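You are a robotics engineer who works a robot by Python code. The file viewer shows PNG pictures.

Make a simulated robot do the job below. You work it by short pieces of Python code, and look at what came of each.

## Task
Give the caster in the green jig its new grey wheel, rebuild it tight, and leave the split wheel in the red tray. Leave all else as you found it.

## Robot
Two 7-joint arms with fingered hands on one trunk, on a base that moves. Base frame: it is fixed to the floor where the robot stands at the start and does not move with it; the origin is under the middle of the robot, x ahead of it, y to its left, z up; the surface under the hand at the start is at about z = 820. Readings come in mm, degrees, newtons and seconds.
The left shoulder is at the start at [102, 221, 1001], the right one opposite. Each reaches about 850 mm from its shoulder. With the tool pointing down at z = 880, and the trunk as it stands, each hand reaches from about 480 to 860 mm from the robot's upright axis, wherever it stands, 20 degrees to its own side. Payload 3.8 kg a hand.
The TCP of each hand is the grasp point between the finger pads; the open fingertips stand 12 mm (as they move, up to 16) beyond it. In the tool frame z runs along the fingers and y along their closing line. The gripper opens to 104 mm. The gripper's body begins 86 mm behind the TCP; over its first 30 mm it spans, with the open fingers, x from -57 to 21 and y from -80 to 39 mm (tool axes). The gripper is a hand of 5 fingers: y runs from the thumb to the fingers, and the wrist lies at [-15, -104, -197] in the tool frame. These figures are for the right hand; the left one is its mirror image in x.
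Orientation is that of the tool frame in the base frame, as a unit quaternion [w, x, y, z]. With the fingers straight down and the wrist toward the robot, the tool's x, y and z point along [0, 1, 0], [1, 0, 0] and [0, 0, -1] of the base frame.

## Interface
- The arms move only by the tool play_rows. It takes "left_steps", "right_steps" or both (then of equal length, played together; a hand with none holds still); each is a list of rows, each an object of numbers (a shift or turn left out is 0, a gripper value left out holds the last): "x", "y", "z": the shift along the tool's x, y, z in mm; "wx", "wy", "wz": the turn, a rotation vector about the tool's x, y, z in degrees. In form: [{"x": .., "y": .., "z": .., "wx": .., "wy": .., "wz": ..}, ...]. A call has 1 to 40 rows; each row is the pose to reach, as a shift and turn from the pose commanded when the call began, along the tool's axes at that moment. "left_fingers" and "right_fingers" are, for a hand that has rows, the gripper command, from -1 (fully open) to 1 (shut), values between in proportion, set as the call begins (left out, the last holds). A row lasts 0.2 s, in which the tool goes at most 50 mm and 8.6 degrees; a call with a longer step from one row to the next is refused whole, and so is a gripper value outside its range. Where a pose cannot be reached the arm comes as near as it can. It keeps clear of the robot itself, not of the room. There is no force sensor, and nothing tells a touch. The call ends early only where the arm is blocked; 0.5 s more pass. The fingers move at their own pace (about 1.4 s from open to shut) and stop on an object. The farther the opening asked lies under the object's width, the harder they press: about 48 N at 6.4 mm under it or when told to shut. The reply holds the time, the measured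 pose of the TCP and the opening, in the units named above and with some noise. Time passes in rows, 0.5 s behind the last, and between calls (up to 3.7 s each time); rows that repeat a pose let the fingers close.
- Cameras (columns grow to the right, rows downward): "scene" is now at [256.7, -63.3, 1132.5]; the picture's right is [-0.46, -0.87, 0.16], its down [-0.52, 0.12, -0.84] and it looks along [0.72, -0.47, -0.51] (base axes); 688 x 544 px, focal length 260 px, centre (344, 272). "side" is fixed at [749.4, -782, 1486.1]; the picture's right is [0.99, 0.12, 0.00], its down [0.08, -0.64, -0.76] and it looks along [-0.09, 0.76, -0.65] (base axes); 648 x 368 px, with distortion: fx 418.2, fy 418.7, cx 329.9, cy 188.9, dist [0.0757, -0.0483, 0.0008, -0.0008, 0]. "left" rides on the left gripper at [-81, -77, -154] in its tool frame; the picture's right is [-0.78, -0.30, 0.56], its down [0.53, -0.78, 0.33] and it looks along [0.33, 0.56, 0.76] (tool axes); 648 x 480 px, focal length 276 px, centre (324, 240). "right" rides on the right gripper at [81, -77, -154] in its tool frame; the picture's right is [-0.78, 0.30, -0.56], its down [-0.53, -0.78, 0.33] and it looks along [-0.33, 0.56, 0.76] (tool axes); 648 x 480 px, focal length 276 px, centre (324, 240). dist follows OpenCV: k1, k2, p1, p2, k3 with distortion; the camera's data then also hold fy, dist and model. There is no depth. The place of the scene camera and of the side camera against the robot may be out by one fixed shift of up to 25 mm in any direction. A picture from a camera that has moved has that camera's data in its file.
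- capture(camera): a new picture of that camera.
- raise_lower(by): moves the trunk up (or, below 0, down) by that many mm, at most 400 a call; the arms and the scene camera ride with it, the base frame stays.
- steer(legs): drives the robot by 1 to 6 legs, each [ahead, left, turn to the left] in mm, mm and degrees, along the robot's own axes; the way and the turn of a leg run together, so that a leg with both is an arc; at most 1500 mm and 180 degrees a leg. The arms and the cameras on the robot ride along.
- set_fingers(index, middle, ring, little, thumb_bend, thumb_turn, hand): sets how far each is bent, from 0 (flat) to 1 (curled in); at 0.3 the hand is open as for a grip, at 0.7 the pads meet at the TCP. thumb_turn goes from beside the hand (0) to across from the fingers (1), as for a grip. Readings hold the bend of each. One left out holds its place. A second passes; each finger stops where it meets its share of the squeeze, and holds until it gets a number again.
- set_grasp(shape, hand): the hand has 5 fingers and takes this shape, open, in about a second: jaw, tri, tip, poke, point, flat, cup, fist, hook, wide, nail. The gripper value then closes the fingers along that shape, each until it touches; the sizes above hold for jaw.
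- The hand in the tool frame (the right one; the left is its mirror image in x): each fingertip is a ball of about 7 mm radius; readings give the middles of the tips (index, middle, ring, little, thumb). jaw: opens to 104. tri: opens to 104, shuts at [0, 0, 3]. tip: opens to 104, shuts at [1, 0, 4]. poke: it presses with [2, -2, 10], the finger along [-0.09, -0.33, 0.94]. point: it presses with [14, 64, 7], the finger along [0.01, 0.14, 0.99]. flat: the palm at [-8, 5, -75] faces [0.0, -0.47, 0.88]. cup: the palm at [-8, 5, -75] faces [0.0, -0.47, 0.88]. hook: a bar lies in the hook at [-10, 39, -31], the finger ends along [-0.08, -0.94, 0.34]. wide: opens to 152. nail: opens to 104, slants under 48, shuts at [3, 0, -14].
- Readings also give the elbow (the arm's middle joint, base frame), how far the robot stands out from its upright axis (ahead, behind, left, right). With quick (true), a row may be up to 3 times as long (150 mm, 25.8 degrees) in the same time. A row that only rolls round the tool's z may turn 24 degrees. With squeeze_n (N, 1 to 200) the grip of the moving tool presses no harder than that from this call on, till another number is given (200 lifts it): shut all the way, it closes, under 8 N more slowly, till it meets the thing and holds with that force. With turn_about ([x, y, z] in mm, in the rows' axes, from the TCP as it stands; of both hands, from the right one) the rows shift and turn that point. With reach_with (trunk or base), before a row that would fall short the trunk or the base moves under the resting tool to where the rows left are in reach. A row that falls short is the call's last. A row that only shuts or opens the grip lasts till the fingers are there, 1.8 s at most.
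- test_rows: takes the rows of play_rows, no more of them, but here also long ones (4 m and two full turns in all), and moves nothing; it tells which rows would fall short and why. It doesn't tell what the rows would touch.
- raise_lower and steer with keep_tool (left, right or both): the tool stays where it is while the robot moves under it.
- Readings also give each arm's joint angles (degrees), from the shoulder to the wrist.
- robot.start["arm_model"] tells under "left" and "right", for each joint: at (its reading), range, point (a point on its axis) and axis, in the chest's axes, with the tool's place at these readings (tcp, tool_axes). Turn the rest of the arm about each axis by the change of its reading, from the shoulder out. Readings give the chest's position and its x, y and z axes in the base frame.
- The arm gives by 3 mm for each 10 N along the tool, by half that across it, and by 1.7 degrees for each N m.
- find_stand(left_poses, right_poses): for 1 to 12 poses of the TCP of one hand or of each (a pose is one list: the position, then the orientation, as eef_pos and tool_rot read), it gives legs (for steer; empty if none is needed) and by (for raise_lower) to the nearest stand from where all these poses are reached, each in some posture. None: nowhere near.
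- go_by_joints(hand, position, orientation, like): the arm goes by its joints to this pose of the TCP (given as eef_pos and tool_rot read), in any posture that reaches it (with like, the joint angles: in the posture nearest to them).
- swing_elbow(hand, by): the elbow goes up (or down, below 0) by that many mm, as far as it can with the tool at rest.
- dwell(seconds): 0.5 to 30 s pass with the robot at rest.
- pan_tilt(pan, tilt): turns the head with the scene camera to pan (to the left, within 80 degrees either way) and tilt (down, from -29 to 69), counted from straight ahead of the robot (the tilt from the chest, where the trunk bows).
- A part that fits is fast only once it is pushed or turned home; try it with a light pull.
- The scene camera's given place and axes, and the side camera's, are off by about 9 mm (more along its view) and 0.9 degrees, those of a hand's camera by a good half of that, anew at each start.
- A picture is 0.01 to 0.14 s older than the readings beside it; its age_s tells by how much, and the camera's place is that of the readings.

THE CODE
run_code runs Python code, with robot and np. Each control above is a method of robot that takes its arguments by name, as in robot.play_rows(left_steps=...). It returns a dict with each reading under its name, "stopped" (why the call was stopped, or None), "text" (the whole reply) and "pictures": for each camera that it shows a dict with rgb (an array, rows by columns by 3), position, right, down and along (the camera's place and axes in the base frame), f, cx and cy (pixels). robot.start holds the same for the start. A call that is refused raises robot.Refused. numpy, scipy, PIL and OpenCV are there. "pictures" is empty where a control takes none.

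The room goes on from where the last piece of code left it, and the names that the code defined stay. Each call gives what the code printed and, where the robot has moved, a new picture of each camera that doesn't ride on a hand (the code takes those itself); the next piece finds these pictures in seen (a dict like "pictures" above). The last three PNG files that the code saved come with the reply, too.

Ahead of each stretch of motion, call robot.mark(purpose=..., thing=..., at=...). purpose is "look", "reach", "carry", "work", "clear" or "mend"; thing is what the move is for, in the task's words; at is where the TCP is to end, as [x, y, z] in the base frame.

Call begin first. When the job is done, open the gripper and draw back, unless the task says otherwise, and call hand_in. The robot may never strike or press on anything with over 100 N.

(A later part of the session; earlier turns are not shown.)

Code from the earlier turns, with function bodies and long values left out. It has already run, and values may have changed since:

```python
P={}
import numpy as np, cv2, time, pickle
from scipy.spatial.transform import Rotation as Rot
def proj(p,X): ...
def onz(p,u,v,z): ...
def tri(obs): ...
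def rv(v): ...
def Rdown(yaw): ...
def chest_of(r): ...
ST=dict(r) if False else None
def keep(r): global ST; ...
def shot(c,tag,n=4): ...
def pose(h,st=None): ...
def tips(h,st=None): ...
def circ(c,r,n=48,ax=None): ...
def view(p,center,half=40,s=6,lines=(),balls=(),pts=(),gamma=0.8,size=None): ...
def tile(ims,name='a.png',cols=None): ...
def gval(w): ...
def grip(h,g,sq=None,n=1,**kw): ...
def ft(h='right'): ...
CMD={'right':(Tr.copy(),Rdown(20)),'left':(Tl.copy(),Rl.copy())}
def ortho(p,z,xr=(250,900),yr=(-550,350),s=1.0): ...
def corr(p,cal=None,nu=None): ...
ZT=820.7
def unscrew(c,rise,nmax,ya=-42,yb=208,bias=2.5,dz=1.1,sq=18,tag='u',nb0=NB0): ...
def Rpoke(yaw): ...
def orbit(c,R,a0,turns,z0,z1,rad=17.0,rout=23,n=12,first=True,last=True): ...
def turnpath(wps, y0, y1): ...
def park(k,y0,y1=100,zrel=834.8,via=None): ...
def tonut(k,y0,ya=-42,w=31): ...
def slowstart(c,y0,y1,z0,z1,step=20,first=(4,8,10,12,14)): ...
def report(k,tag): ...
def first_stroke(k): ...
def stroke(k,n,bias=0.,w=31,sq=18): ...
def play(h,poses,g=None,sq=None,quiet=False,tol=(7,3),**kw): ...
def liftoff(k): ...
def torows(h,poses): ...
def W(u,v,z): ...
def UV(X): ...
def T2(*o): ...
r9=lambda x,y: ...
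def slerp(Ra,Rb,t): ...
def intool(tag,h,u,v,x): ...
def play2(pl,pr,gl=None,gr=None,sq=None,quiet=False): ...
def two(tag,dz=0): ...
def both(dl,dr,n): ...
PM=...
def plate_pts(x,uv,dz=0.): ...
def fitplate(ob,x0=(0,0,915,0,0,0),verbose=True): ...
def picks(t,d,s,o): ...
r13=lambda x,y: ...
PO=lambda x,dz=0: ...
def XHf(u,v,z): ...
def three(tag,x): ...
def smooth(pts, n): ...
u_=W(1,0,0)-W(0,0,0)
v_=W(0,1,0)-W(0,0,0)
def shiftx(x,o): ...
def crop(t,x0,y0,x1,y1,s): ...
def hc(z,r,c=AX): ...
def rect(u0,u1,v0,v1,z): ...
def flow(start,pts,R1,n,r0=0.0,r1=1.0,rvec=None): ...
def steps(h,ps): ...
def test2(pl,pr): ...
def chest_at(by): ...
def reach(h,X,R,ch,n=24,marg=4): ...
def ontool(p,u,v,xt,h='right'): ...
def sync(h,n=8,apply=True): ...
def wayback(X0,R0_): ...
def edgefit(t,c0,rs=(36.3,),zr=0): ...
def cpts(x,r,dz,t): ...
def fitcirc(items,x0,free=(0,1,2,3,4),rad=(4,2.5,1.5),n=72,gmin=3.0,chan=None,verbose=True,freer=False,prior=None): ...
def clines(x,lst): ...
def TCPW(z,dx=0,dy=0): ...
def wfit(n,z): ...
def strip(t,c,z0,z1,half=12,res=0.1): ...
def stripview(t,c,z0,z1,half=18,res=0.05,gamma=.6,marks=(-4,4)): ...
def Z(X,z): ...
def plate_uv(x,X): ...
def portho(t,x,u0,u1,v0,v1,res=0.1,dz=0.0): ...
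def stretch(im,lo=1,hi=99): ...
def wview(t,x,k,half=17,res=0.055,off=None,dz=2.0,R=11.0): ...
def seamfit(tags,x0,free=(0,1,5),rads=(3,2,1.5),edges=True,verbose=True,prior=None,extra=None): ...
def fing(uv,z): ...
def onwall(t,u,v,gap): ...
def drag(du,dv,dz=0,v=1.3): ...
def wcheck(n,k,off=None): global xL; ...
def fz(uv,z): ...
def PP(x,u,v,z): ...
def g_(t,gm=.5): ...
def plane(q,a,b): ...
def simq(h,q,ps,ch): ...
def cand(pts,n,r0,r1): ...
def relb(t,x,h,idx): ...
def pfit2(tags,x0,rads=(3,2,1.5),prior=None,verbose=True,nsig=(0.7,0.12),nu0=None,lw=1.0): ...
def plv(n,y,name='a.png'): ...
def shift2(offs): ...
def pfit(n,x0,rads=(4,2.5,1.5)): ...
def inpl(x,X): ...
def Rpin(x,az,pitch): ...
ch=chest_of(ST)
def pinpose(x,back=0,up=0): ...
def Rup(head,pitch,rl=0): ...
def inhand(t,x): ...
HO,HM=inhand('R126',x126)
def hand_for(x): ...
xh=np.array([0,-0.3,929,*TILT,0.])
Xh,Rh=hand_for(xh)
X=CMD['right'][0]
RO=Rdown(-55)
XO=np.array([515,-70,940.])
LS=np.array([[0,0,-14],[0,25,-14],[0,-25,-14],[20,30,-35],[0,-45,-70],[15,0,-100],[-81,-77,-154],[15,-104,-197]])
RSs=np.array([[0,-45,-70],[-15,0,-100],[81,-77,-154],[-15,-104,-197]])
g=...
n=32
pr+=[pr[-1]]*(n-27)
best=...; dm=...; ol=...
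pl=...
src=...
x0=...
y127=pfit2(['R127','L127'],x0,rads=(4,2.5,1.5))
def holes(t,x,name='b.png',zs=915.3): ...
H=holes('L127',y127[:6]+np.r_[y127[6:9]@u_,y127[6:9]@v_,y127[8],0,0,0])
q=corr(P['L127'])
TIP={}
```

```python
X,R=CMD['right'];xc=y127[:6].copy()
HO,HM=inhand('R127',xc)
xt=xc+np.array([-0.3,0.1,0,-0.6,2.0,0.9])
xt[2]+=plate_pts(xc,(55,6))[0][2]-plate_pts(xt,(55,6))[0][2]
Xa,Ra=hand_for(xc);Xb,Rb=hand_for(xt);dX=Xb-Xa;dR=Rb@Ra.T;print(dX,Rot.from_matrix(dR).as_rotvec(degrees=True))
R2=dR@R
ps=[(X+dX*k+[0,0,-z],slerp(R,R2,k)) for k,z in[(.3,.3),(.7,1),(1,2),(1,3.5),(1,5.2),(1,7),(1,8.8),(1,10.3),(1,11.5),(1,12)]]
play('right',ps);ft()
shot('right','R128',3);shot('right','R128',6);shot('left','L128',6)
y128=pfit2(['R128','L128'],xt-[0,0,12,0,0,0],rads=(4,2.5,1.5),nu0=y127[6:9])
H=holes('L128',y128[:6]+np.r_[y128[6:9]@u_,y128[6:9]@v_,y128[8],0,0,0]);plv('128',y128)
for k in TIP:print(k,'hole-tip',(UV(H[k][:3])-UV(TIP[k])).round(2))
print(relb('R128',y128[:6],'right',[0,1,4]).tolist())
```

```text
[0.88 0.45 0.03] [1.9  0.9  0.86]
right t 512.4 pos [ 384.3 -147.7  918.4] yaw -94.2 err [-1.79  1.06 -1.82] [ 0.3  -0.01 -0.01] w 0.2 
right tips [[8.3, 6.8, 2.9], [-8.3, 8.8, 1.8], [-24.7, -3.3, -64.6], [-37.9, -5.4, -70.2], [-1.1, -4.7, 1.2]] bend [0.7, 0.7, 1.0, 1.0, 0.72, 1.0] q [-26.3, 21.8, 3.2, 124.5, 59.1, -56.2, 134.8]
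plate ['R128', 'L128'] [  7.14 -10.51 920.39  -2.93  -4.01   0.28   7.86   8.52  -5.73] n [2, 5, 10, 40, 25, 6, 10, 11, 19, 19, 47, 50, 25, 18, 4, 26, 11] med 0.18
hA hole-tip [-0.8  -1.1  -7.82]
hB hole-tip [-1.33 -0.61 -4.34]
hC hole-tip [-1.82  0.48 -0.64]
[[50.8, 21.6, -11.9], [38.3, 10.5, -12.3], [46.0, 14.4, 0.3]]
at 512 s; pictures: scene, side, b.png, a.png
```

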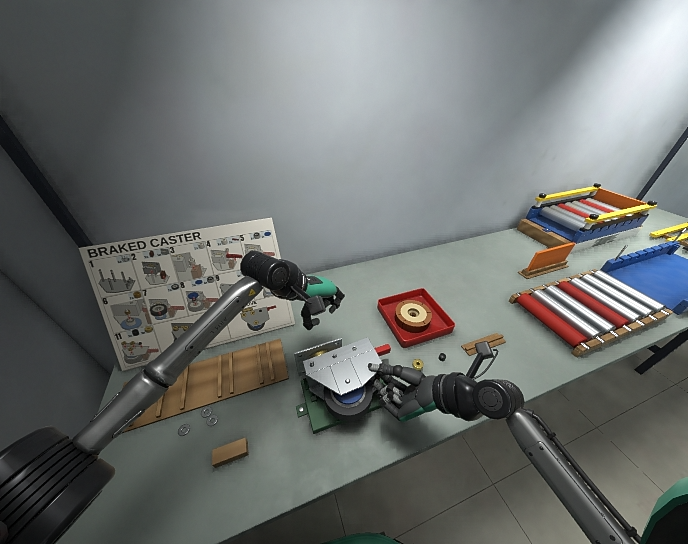

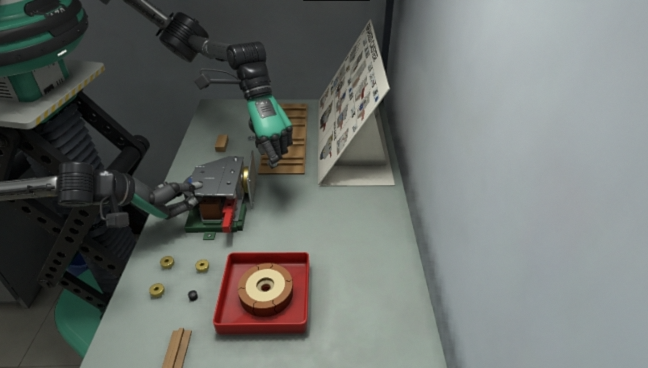

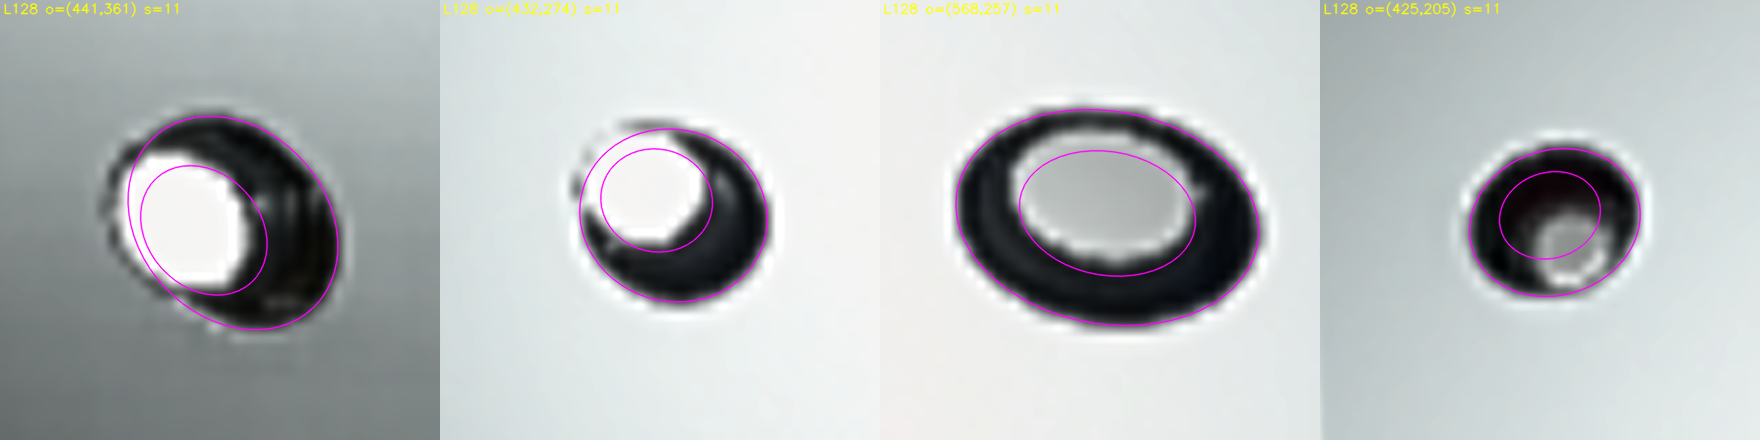

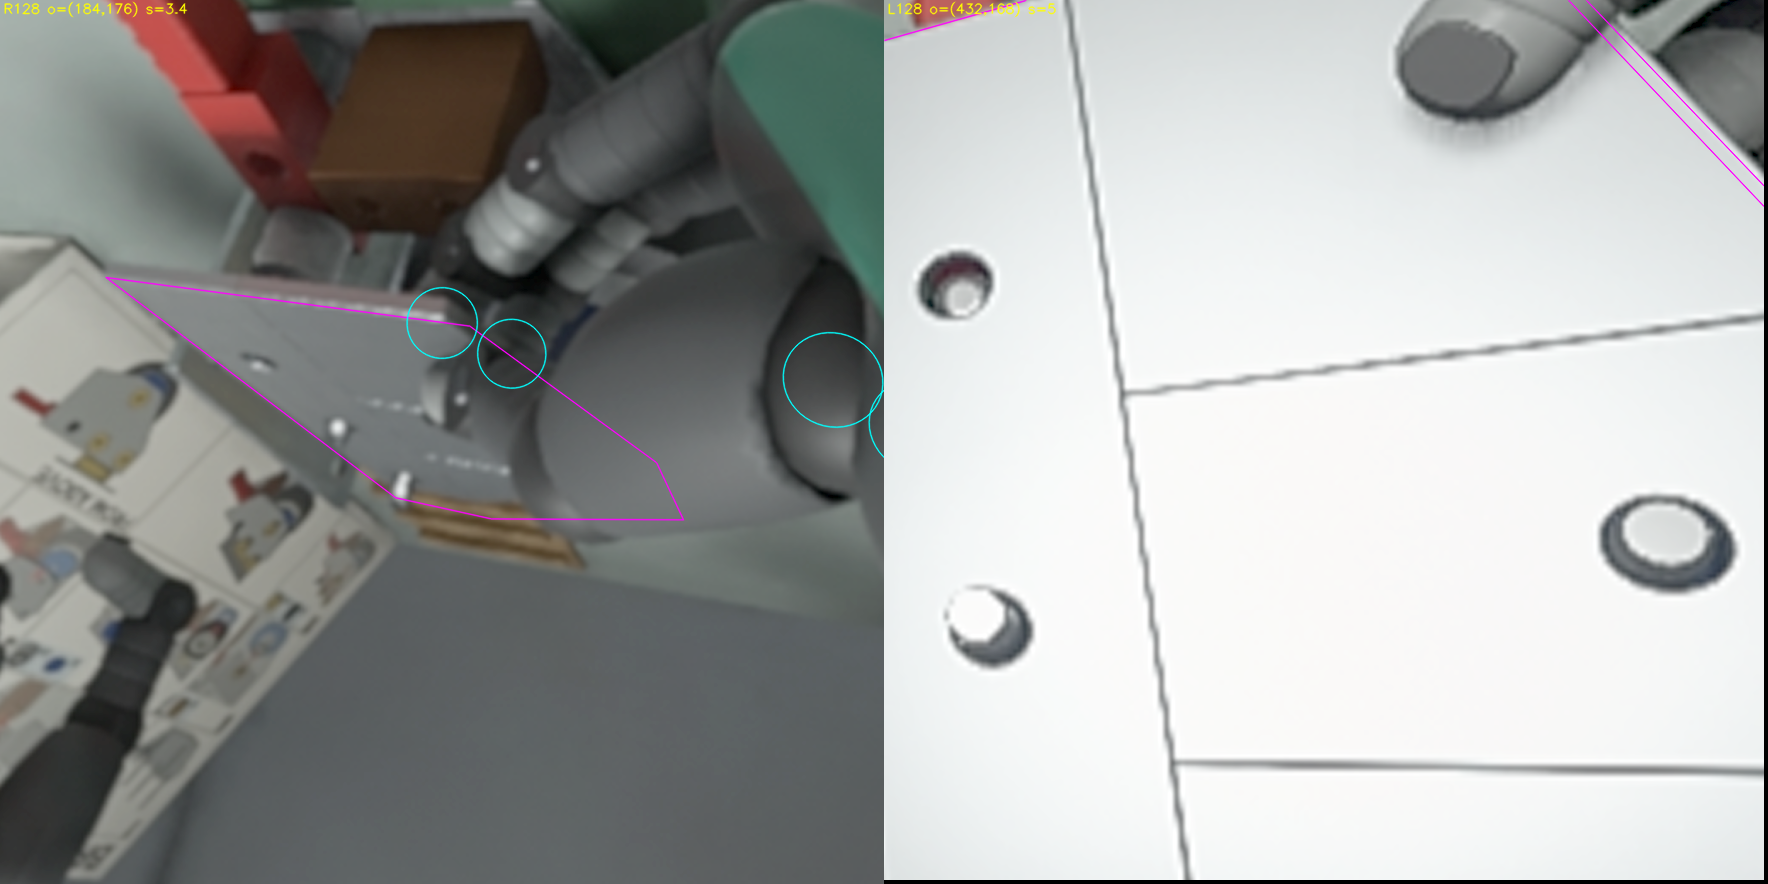

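```python
X,R=CMD['right'];hdv=R[:,2]*[1,1,0];hdv/=np.linalg.norm(hdv)
X1=X+0.6*u_+[0,0,-3]
play('right',[(X+(X1-X)*k,R) for k in(.3,.7,1)],quiet=True)
robot.mark(purpose='clear',thing='side plate of the caster',at=(X1-42*hdv).round(1).tolist())
play('right',[(X1,R),(X1,R)]+[(X1-d*hdv,R) for d in(1.5,4,7,10,13,16,19,23,28,35,42)],g=gval(10));ft()
shot('right','R129',3);shot('right','R129',6);shot('left','L129',6)
x129=seamfit(['L129'],[0.8,-1.3,897.5,0,0,0],free=range(6),rads=(6,4,2.5,1.5))
c=plate_pts(x129,(5,35))[0];x00=np.array([0,0,897.9,0,0,0.])
tile([view(P['R129'],c,130,3.4,lines=[PO(x00)],gamma=.7),view(P['L129'],c,147,3,lines=[PO(x129)],gamma=1)],'a.png')
```

```text
right t 516.8 pos [ 357.5 -177.6  917.2] yaw -94.2 err [ 0.24  2.22 -0.02] [ 0.31 -0.01  0.14] w 10.4 
right tips [[8.8, 12.2, 3.6], [-9.4, 11.8, 4.4], [-24.5, -7.3, -58.0], [-37.2, -9.1, -64.3], [0.2, -12.5, 3.7]] bend [0.67, 0.67, 0.97, 0.98, 0.66, 1.0] q [-33.6, 23.2, 9.5, 126.2, 66.2, -55.3, 128.7]
plate ['L129'] [  0.92  -0.88 904.33  -3.75   2.3    0.55] n [19, 19, 47, 50, 25, 20, 12, 11] med 0.19
at 517 s; pictures: scene, side, a.png
```

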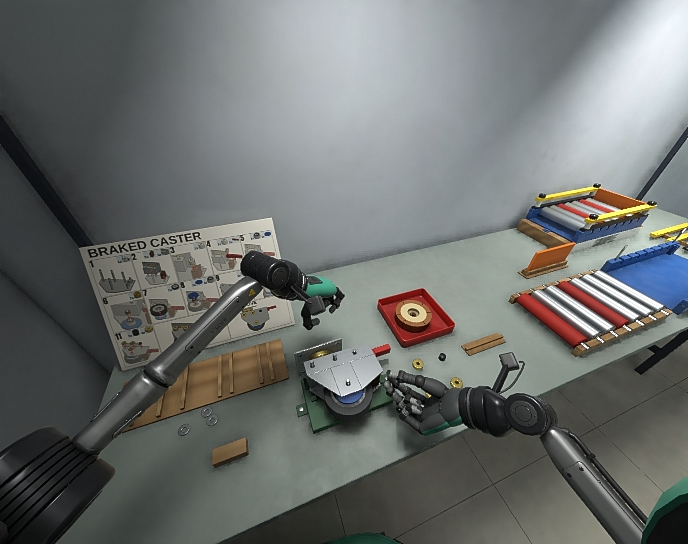

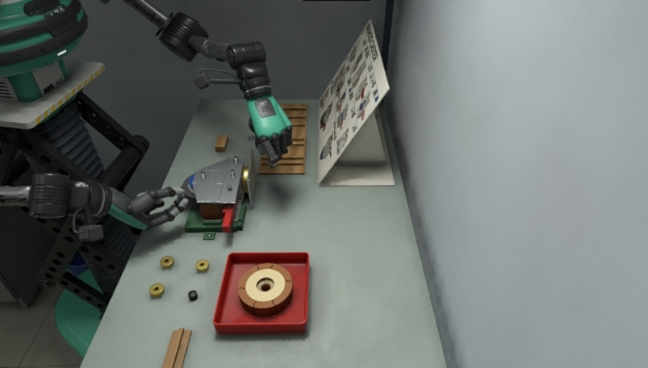

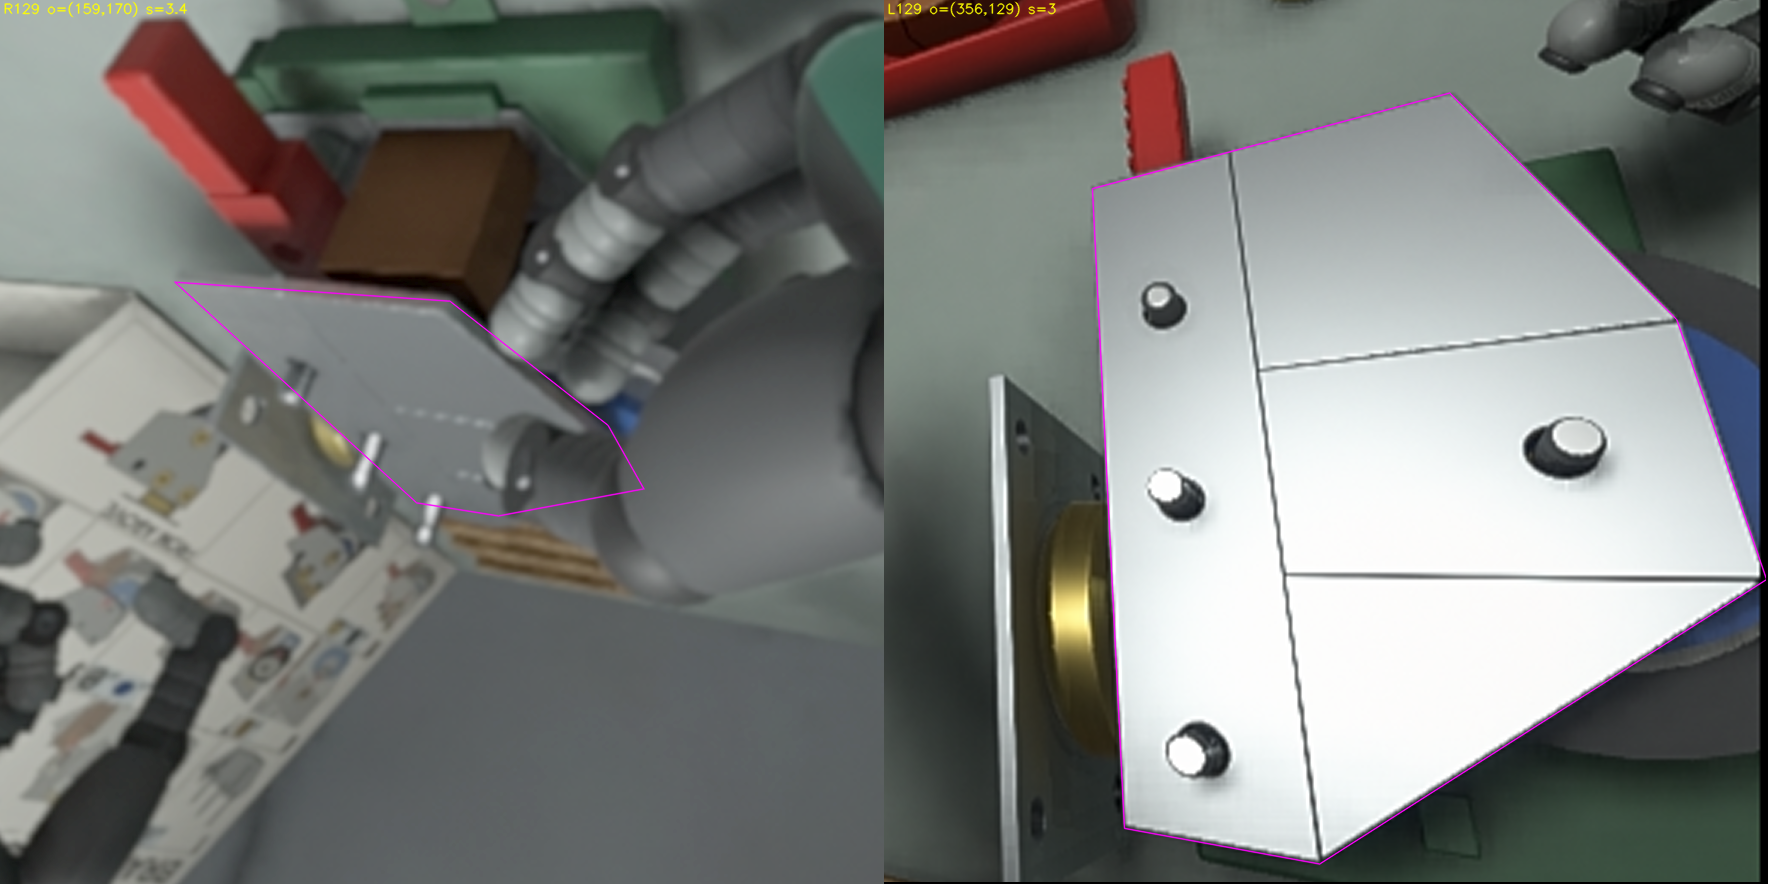

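```python
shot('scene','S129',8);shot('side','SD129',8)
tile([view(P['S129'],[410,200,823],45,10,gamma=.8),view(P['L129'],[410,200,823],90,5,gamma=.8)],'a.png')
im=ortho(corr(P['S129']),823,xr=(300,520),yr=(80,320),s=0.25) if False else None
print(proj(corr(P['L129']),np.array([410,200,823.])))
```

```text
[492.39 832.75]
at 517 s; pictures: a.png
```

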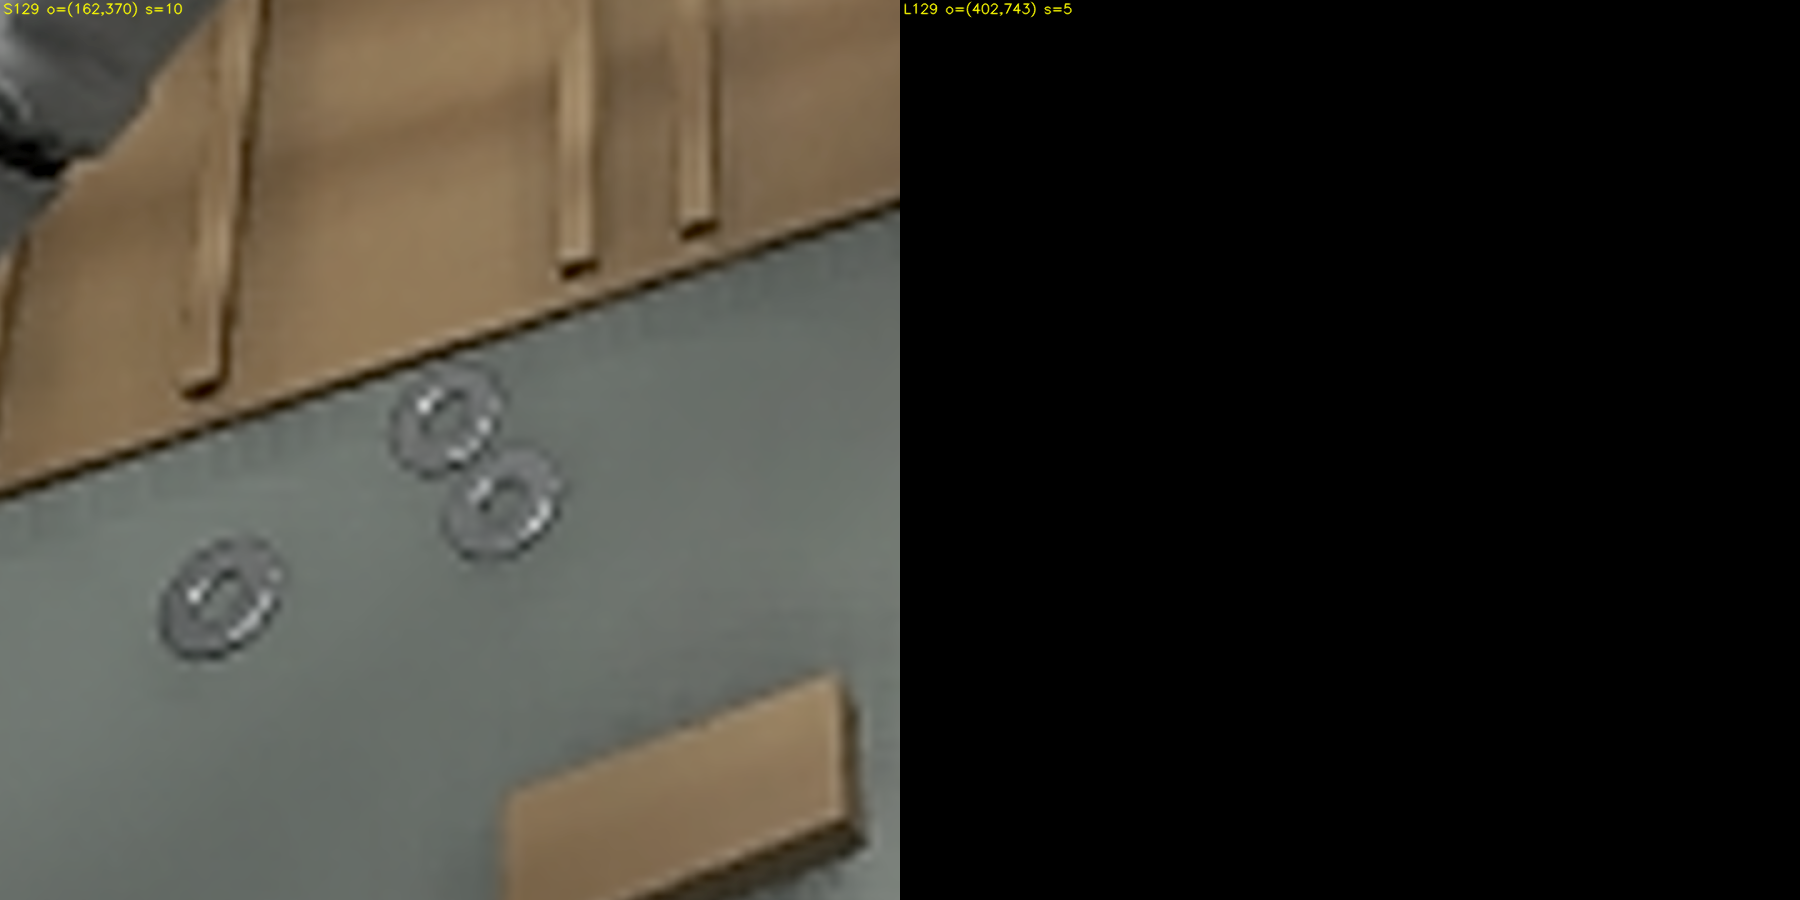

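```python
q=corr(P['S129']);f_=lambda a,b,z:onz(q,162+a/10,370+b/10,z).round(1)
WS={'1':f_(447,420,823.3),'2':f_(505,502,823.3),'3':f_(222,598,823.3)};print(WS)
print('board edge',f_(0,490,824),f_(900,203,824),'rails',f_(200,380,829),f_(577,258,829),f_(700,222,829),'block',f_(510,795,839.5),f_(835,677,839.5))
q2=corr(P['R121']);g2=lambda a,b:(P['R121'],40+a/5,180+b/5)
for a,b in[((577,258),(432,566)),((700,222),(556,398)),((200,380),(92,1045))]:
    print(tri([(q,162+a[0]/10,370+a[1]/10),(q2,40+b[0]/5,180+b[1]/5)]))
print('W1 from R121',onz(q2,40+492/5,180+772/5,823.3))
for t in('R60','R61','R62','R63','R64','R65','R66','R67','R68','R69','R70'):
    if t in P and P[t].get('st'):print(t,P[t]['st']['right_shape'],end='; ')
shot('right','R129b',4)
tile([view(P['R129b'],tips('left')[0],60,7,gamma=.6,balls=tips('left')),view(P['SD129'],tips('left')[0],30,14,gamma=.6,balls=tips('left'))],'a.png')
```

```text
{'1': array([416.4, 202.2, 823.3]), '2': array([396.6, 187.2, 823.3]), '3': array([389.2, 239.8, 823.3])}
board edge [420.4 290.2 824. ] [444.8 111.1 824. ] rails [432.9 253.  829. ] [443.8 178.7 829. ] [446.7 153.1 829. ] block [334.4 170.6 839.5] [342.2 113.1 839.5]
(array([440.29, 176.79, 835.78]), array([0.67, 0.67]))
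(array([443.78, 151.99, 834.35]), array([0.61, 0.61]))
(array([429.61, 250.04, 835.38]), array([0.3, 0.3]))
W1 from R121 [417.07 203.35 823.3 ]
R60 nail; R61 nail; R62 fingers; R63 tri; R64 tri; R65 fingers; R66 fingers; R67 tri; R68 tri; R69 tri; R70 tri;
at 517 s; pictures: a.png
```

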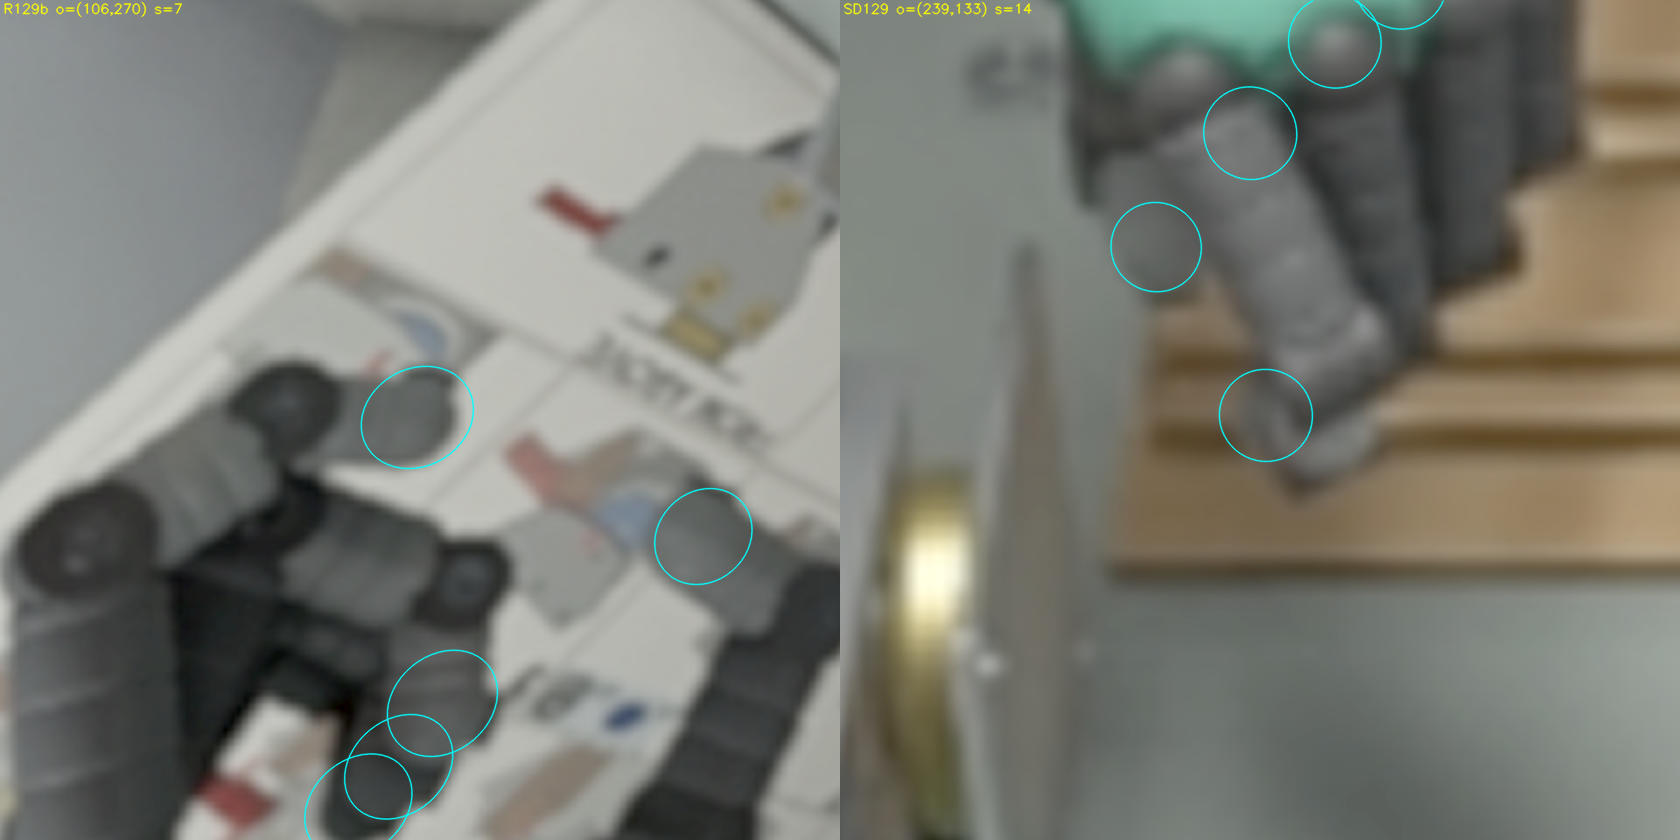

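```python
def RNl(yaw,lean=8): return Rdown(yaw)@rv([0,lean,0])
RW=RNl(-78);print('tool x',RW[:,0],'(should point up a little)')
NT=np.array([-1.8,0,-14.5])
def nailtcp(c,zb,R): return np.array([c[0],c[1],zb+8.0])-R@NT   # zb: level of the fingertips' undersides
Xpr=nailtcp(W(-9,27,0),896.3,RW)
ps=flow(CMD['left'],[[480,-75,940],Z(Xpr,935),Z(Xpr,903)],RW,12,0,0.7)+[(Z(Xpr,z),RW) for z in(899.5,896.5,893.8,891.8,Xpr[2],Xpr[2])]
print(Xpr,steps('left',ps),simq('left',ST['left_joint angles'],ps,ch)[-1])
t=robot.test_rows(left_steps=torows('left',ps))['text'];print(t[:300])
if t.startswith('every row') and RW[2,0]>0:
    robot.mark(purpose='work',thing='side plate of the caster, pressed onto its seat',at=Xpr.round(1).tolist())
    play('left',ps);ft('left')
    shot('right','R130',3);shot('right','R130',6);shot('left','L130',6)
    c=plate_pts(x00,(5,35))[0]
    tile([view(P['R130'],c,88,5,lines=[PO(x00)],gamma=.7),view(P['L130'],c,147,3,lines=[PO(x00)],gamma=1)],'a.png')
```

```text
tool x [0.97 0.21 0.14] (should point up a little)
[401.94 -80.92 890.19] (np.float64(20.1), np.float64(3.7)) (array([  34.,   18.,  -56.,  100., -137.,   65.,  157.]), array([ 183.,  287., 1041.]), np.float64(0.0))
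every row is in reach
left fingertips at the last pose, as now bent (base frame): [[403.0, -105.0, 904.0], [404.0, -78.0, 938.0], [417.0, -71.0, 949.0], [428.0, -68.0, 957.0], [393.0, -59.0, 905.0]]
left t 520.6 pos [402.  -81.3 891. ] yaw -77.7 err [ 0.06 -0.38  0.81] [-0.25 -0.21  0.18] w 32.4 
left tips [[-2.0, 23.0, -13.7], [9.1, -2.7, -46.3], [25.4, -6.6, -55.5], [37.2, -7.7, -61.9], [-1.6, -24.2, -15.2]] bend [0.7, 0.93, 0.95, 0.96, 0.5, 1.0] q [34.6, 18.6, -57.5, 100.4, -137.0, 64.2, 158.5]
at 521 s; pictures: scene, side, a.png
```

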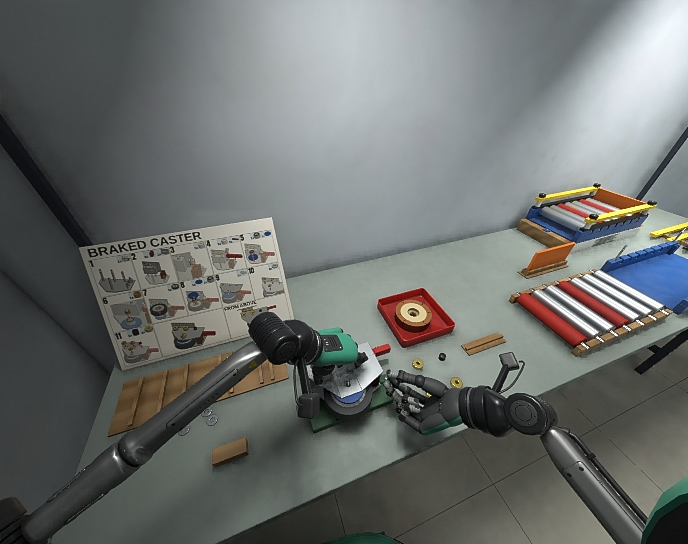

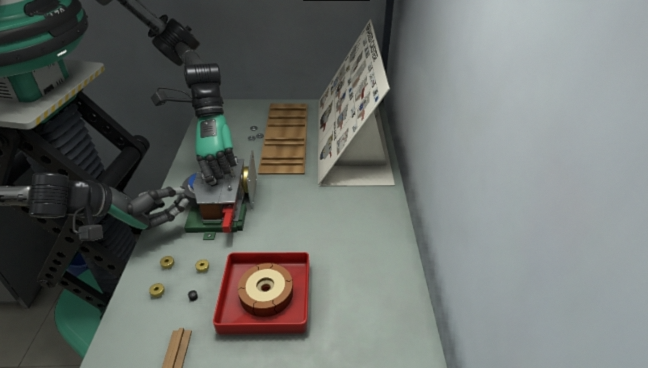

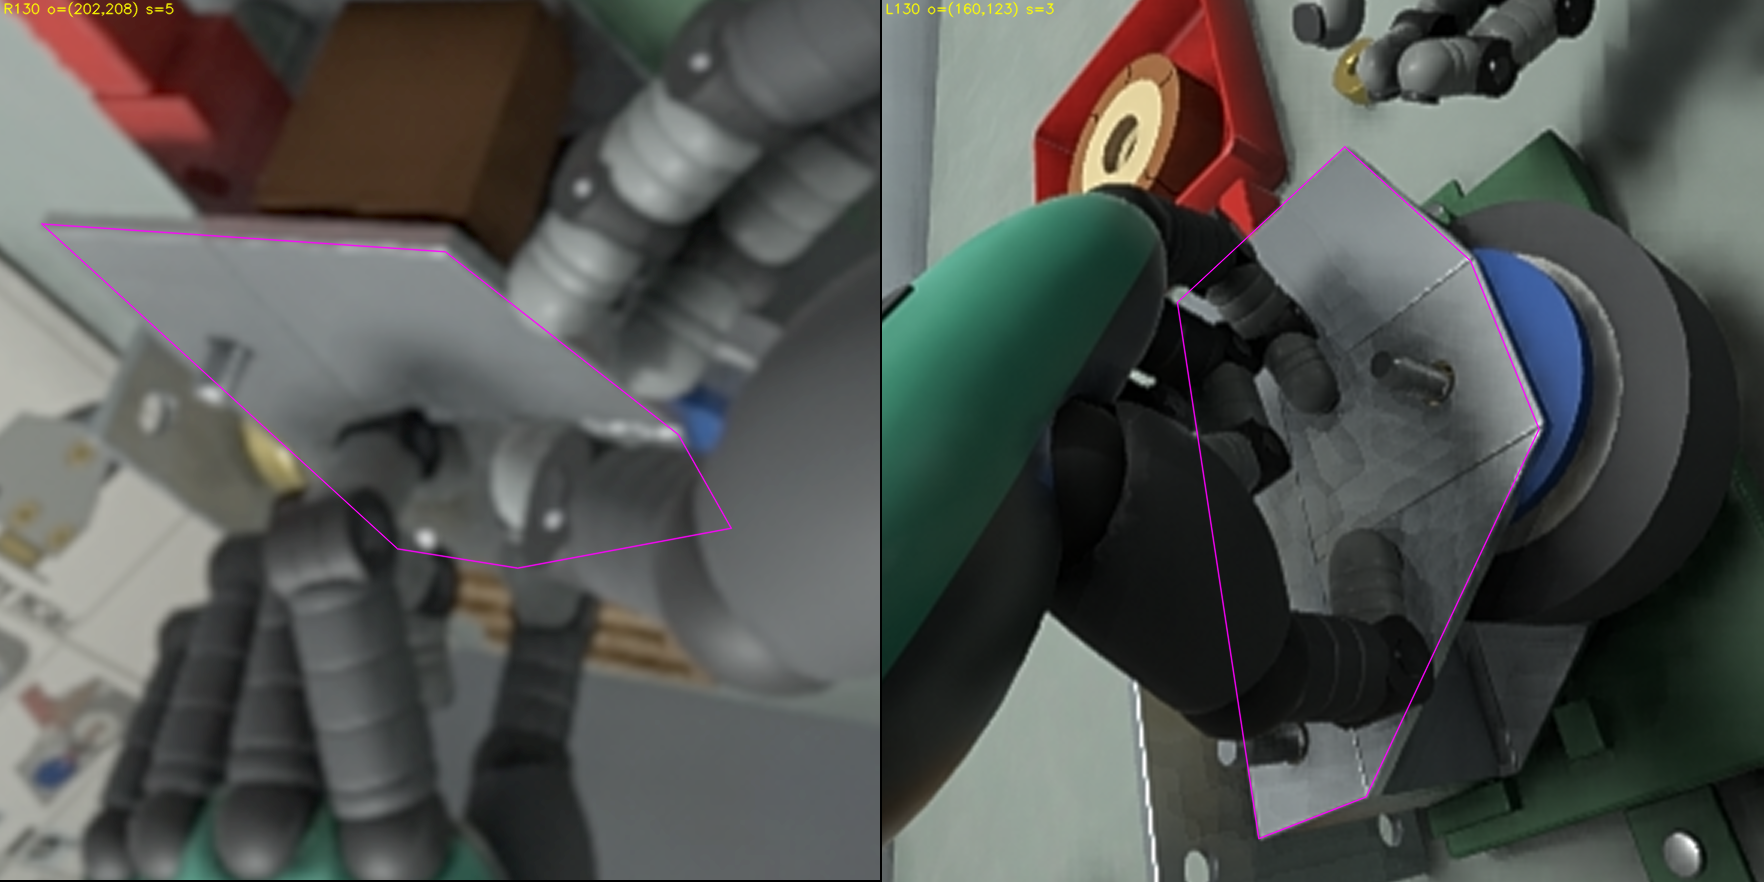

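```python
print(seamfit(['L130'],x00,free=range(6),rads=(2.5,1.5),prior=(x00,[1,1,1,1,1,1])))
def gapmin(ps):
    o=simq('left',ST['left_joint angles'],ps,chest_of(ST));return round(min(514-a[1][1]+0.14*(a[1][0]-42) for a in o)),max(a[2] for a in o),o[-1][0]
W3=np.array([389.6,240.4]);Xw=nailtcp(W3,ZT+14,RW)
X=CMD['left'][0]
ps=flow(CMD['left'],[Z(X,935),[398,0,935],[392,200,900],Z(Xw,870),Xw],RW,17);print(steps('left',ps),gapmin(ps))
if gapmin(ps)[0]>25:
    robot.mark(purpose='reach',thing='washer on the bench',at=nailtcp(W3,ZT-1,RW).round(1).tolist())
    play('left',ps,sq=5);print(ST['left_elbow']);ft('left')
def wfind(t,c,z=ZT+2.6,name='a.png',show=True,R=10.9):
    x=fitcirc([(t,R,0,0),(t,4.4,0,0)],[c[0],c[1],z,0,0],free=(0,1),rad=(5,3,1.5),gmin=2)
    if show:tile([view(P[t],x[:3],55,8,gamma=.8,lines=clines(x,[(R,0),(4.4,0),(R,-2.6)]),balls=tips('left',P[t]['st'])[[0,4]]),view(P[t],x[:3],110,4,gamma=.8)],name)
    return x
shot('left','L131',6);w3=wfind('L131',W3)
```

```text
plate ['L130'] [  0.28   0.01 897.6    0.11   0.07   0.02] n [13, 12, 24, 11, 16] med 0.16
[  0.28   0.01 897.6    0.11   0.07   0.02]
(np.float64(43.3), np.float64(0.0)) (42, np.float64(0.0), array([ 12.,  61., -36., 102., -93.,  49., 112.]))
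left t 524.3 pos [393.2 242.  828.1] yaw -77.6 err [-0.12  0.81 -0.49] [-0.16 -0.09  0.3 ] w 33.0 
[64.4, 464.1, 1121.8]
left tips [[-1.7, 23.5, -14.2], [9.1, -2.7, -46.3], [25.4, -6.6, -55.5], [37.2, -7.7, -61.9], [-1.6, -24.2, -15.2]] bend [0.69, 0.93, 0.95, 0.96, 0.5, 1.0] q [11.1, 60.4, -34.5, 101.9, -93.5, 49.1, 112.3]
circ [388.07 241.9  823.3    0.     0.     0.  ] n [72, 72] med res 0.19
at 524 s; pictures: scene, side, a.png
```

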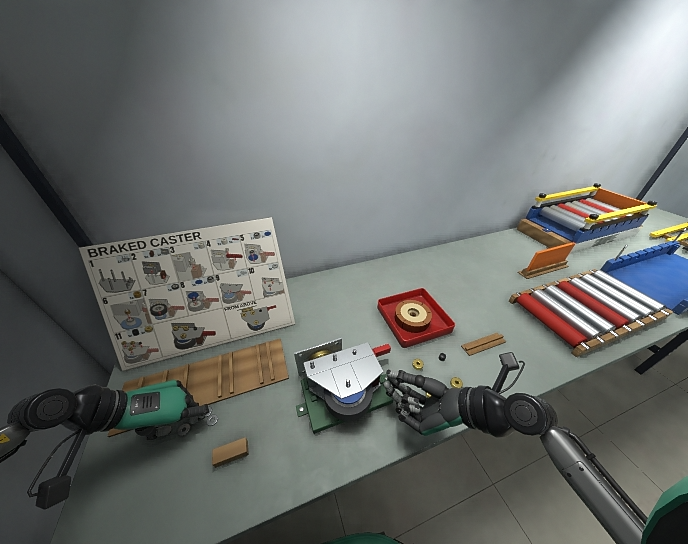

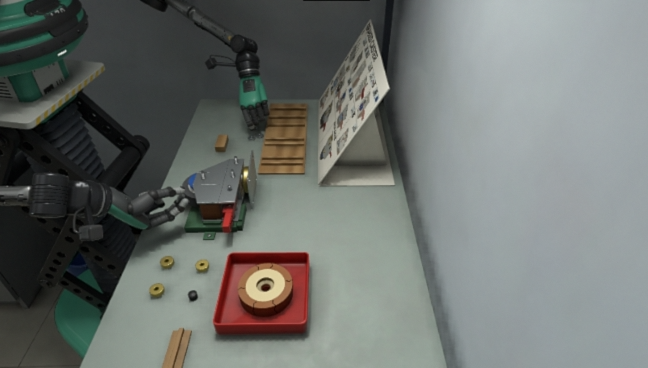

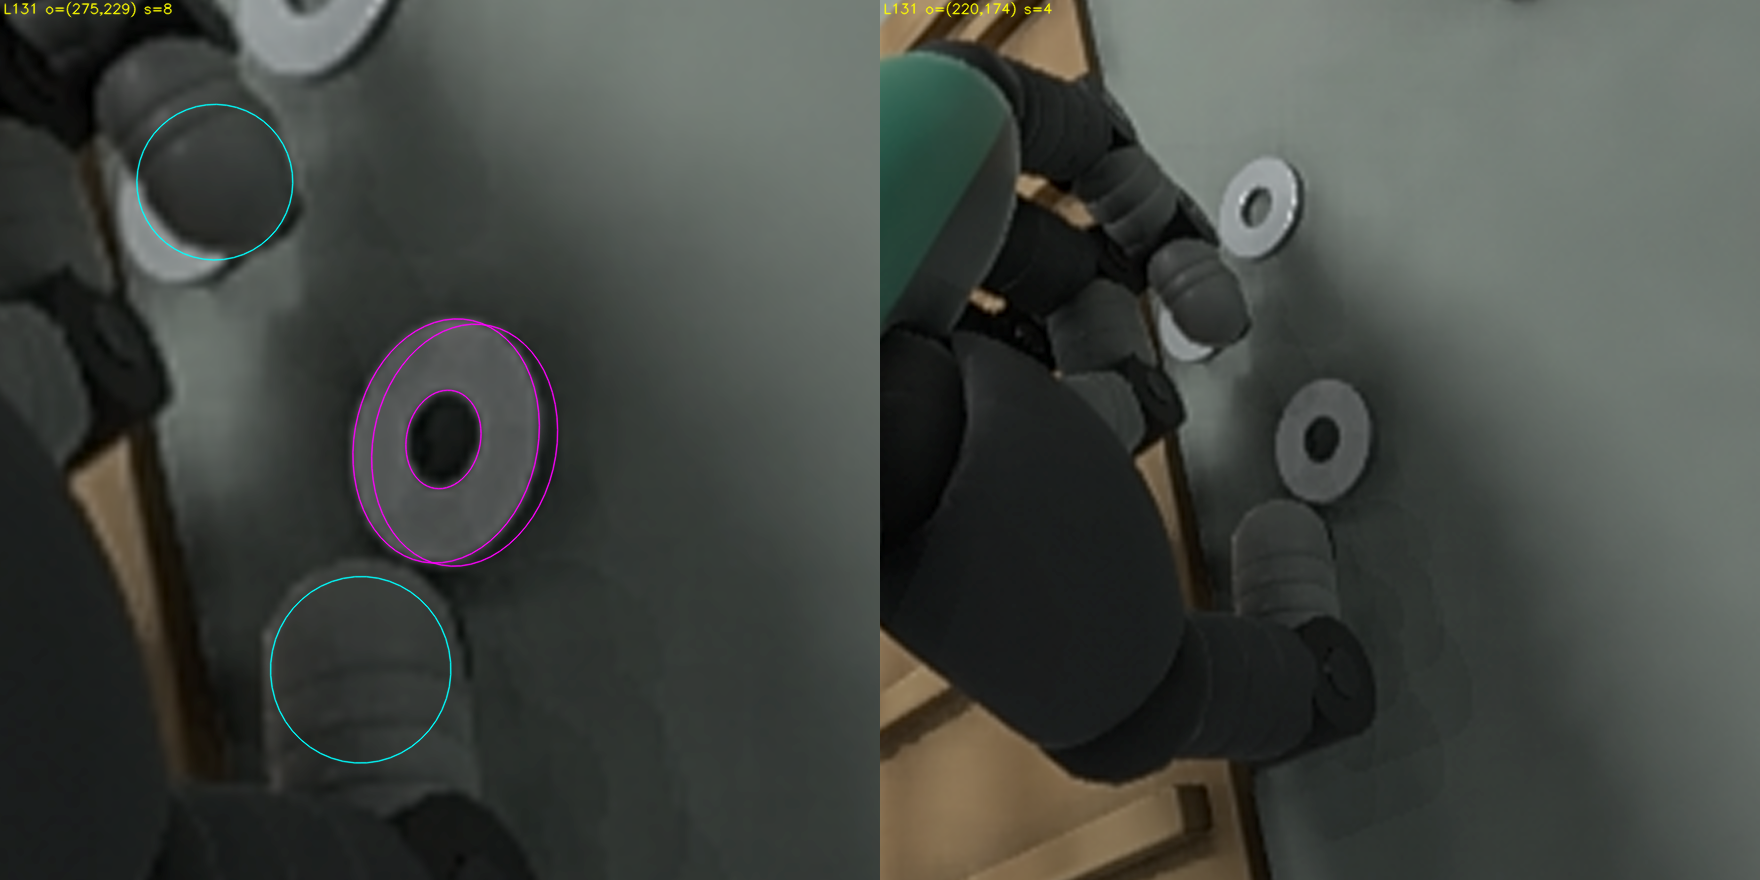

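```python
NC=np.array([-2.1,-0.3,-6.5])
def wpick(c,R,zb=ZT-1.5,tag='132'):
    e=pose('left')[0]-CMD['left'][0];e[2]=0
    tg=np.array([c[0],c[1],zb])-R@NC-e;X=CMD['left'][0]
    play('left',[(p,R) for p in smooth([X,Z(tg,tg[2]+8),tg],6)],sq=5)
    grip('left',1,sq=5,n=3);print('w',ST['left_gripper_width'],ST['left_fingertips'][0],ST['left_fingertips'][4])
    shot('left','L'+tag+'a',4)
    if not 10<ST['left_gripper_width']<27: return False
    robot.mark(purpose='carry',thing='washer, onto its stud',at=dest.round(1).tolist())
    play('left',[(tg+[0,0,z],R) for z in(5,13,21,29)]);print('w',ST['left_gripper_width'],ST['left_fingertips'][0],ST['left_fingertips'][4])
    shot('left','L'+tag,6);return True
SP={'A':np.array([427.7,-30.3]),'B':np.array([434.7,-79.2]),'C':np.array([372.6,-94.6])}
dest=np.r_[SP['A'],902]-RW@NC
ok=wpick(w3,RW)
tile([view(P[t],(322,290),55,8,gamma=.6) for t in(['L132a','L132'] if ok else ['L132a'])],'a.png')
```

```text
left t 525.9 pos [393.1 242.5 814.6] yaw -77.6 err [1.93 1.08 1.54] [-0.26 -0.22  0.29] w 33.4 
left t 527.4 pos [393.1 242.3 814.3] yaw -77.6 err [1.93 0.88 1.24] [-0.15 -0.2   0.3 ] w 15.4 
w 15.4 [-3.0, 13.7, -14.2] [-3.9, -17.0, -15.4]
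left t 528.6 pos [393.7 241.4 840.4] yaw -77.6 err [ 2.53 -0.02 -1.66] [-0.15 -0.2   0.3 ] w 14.4 
w 14.4 [-3.4, 14.2, -12.8] [-3.0, -15.7, -14.3]
at 529 s; pictures: scene, side, a.png
```

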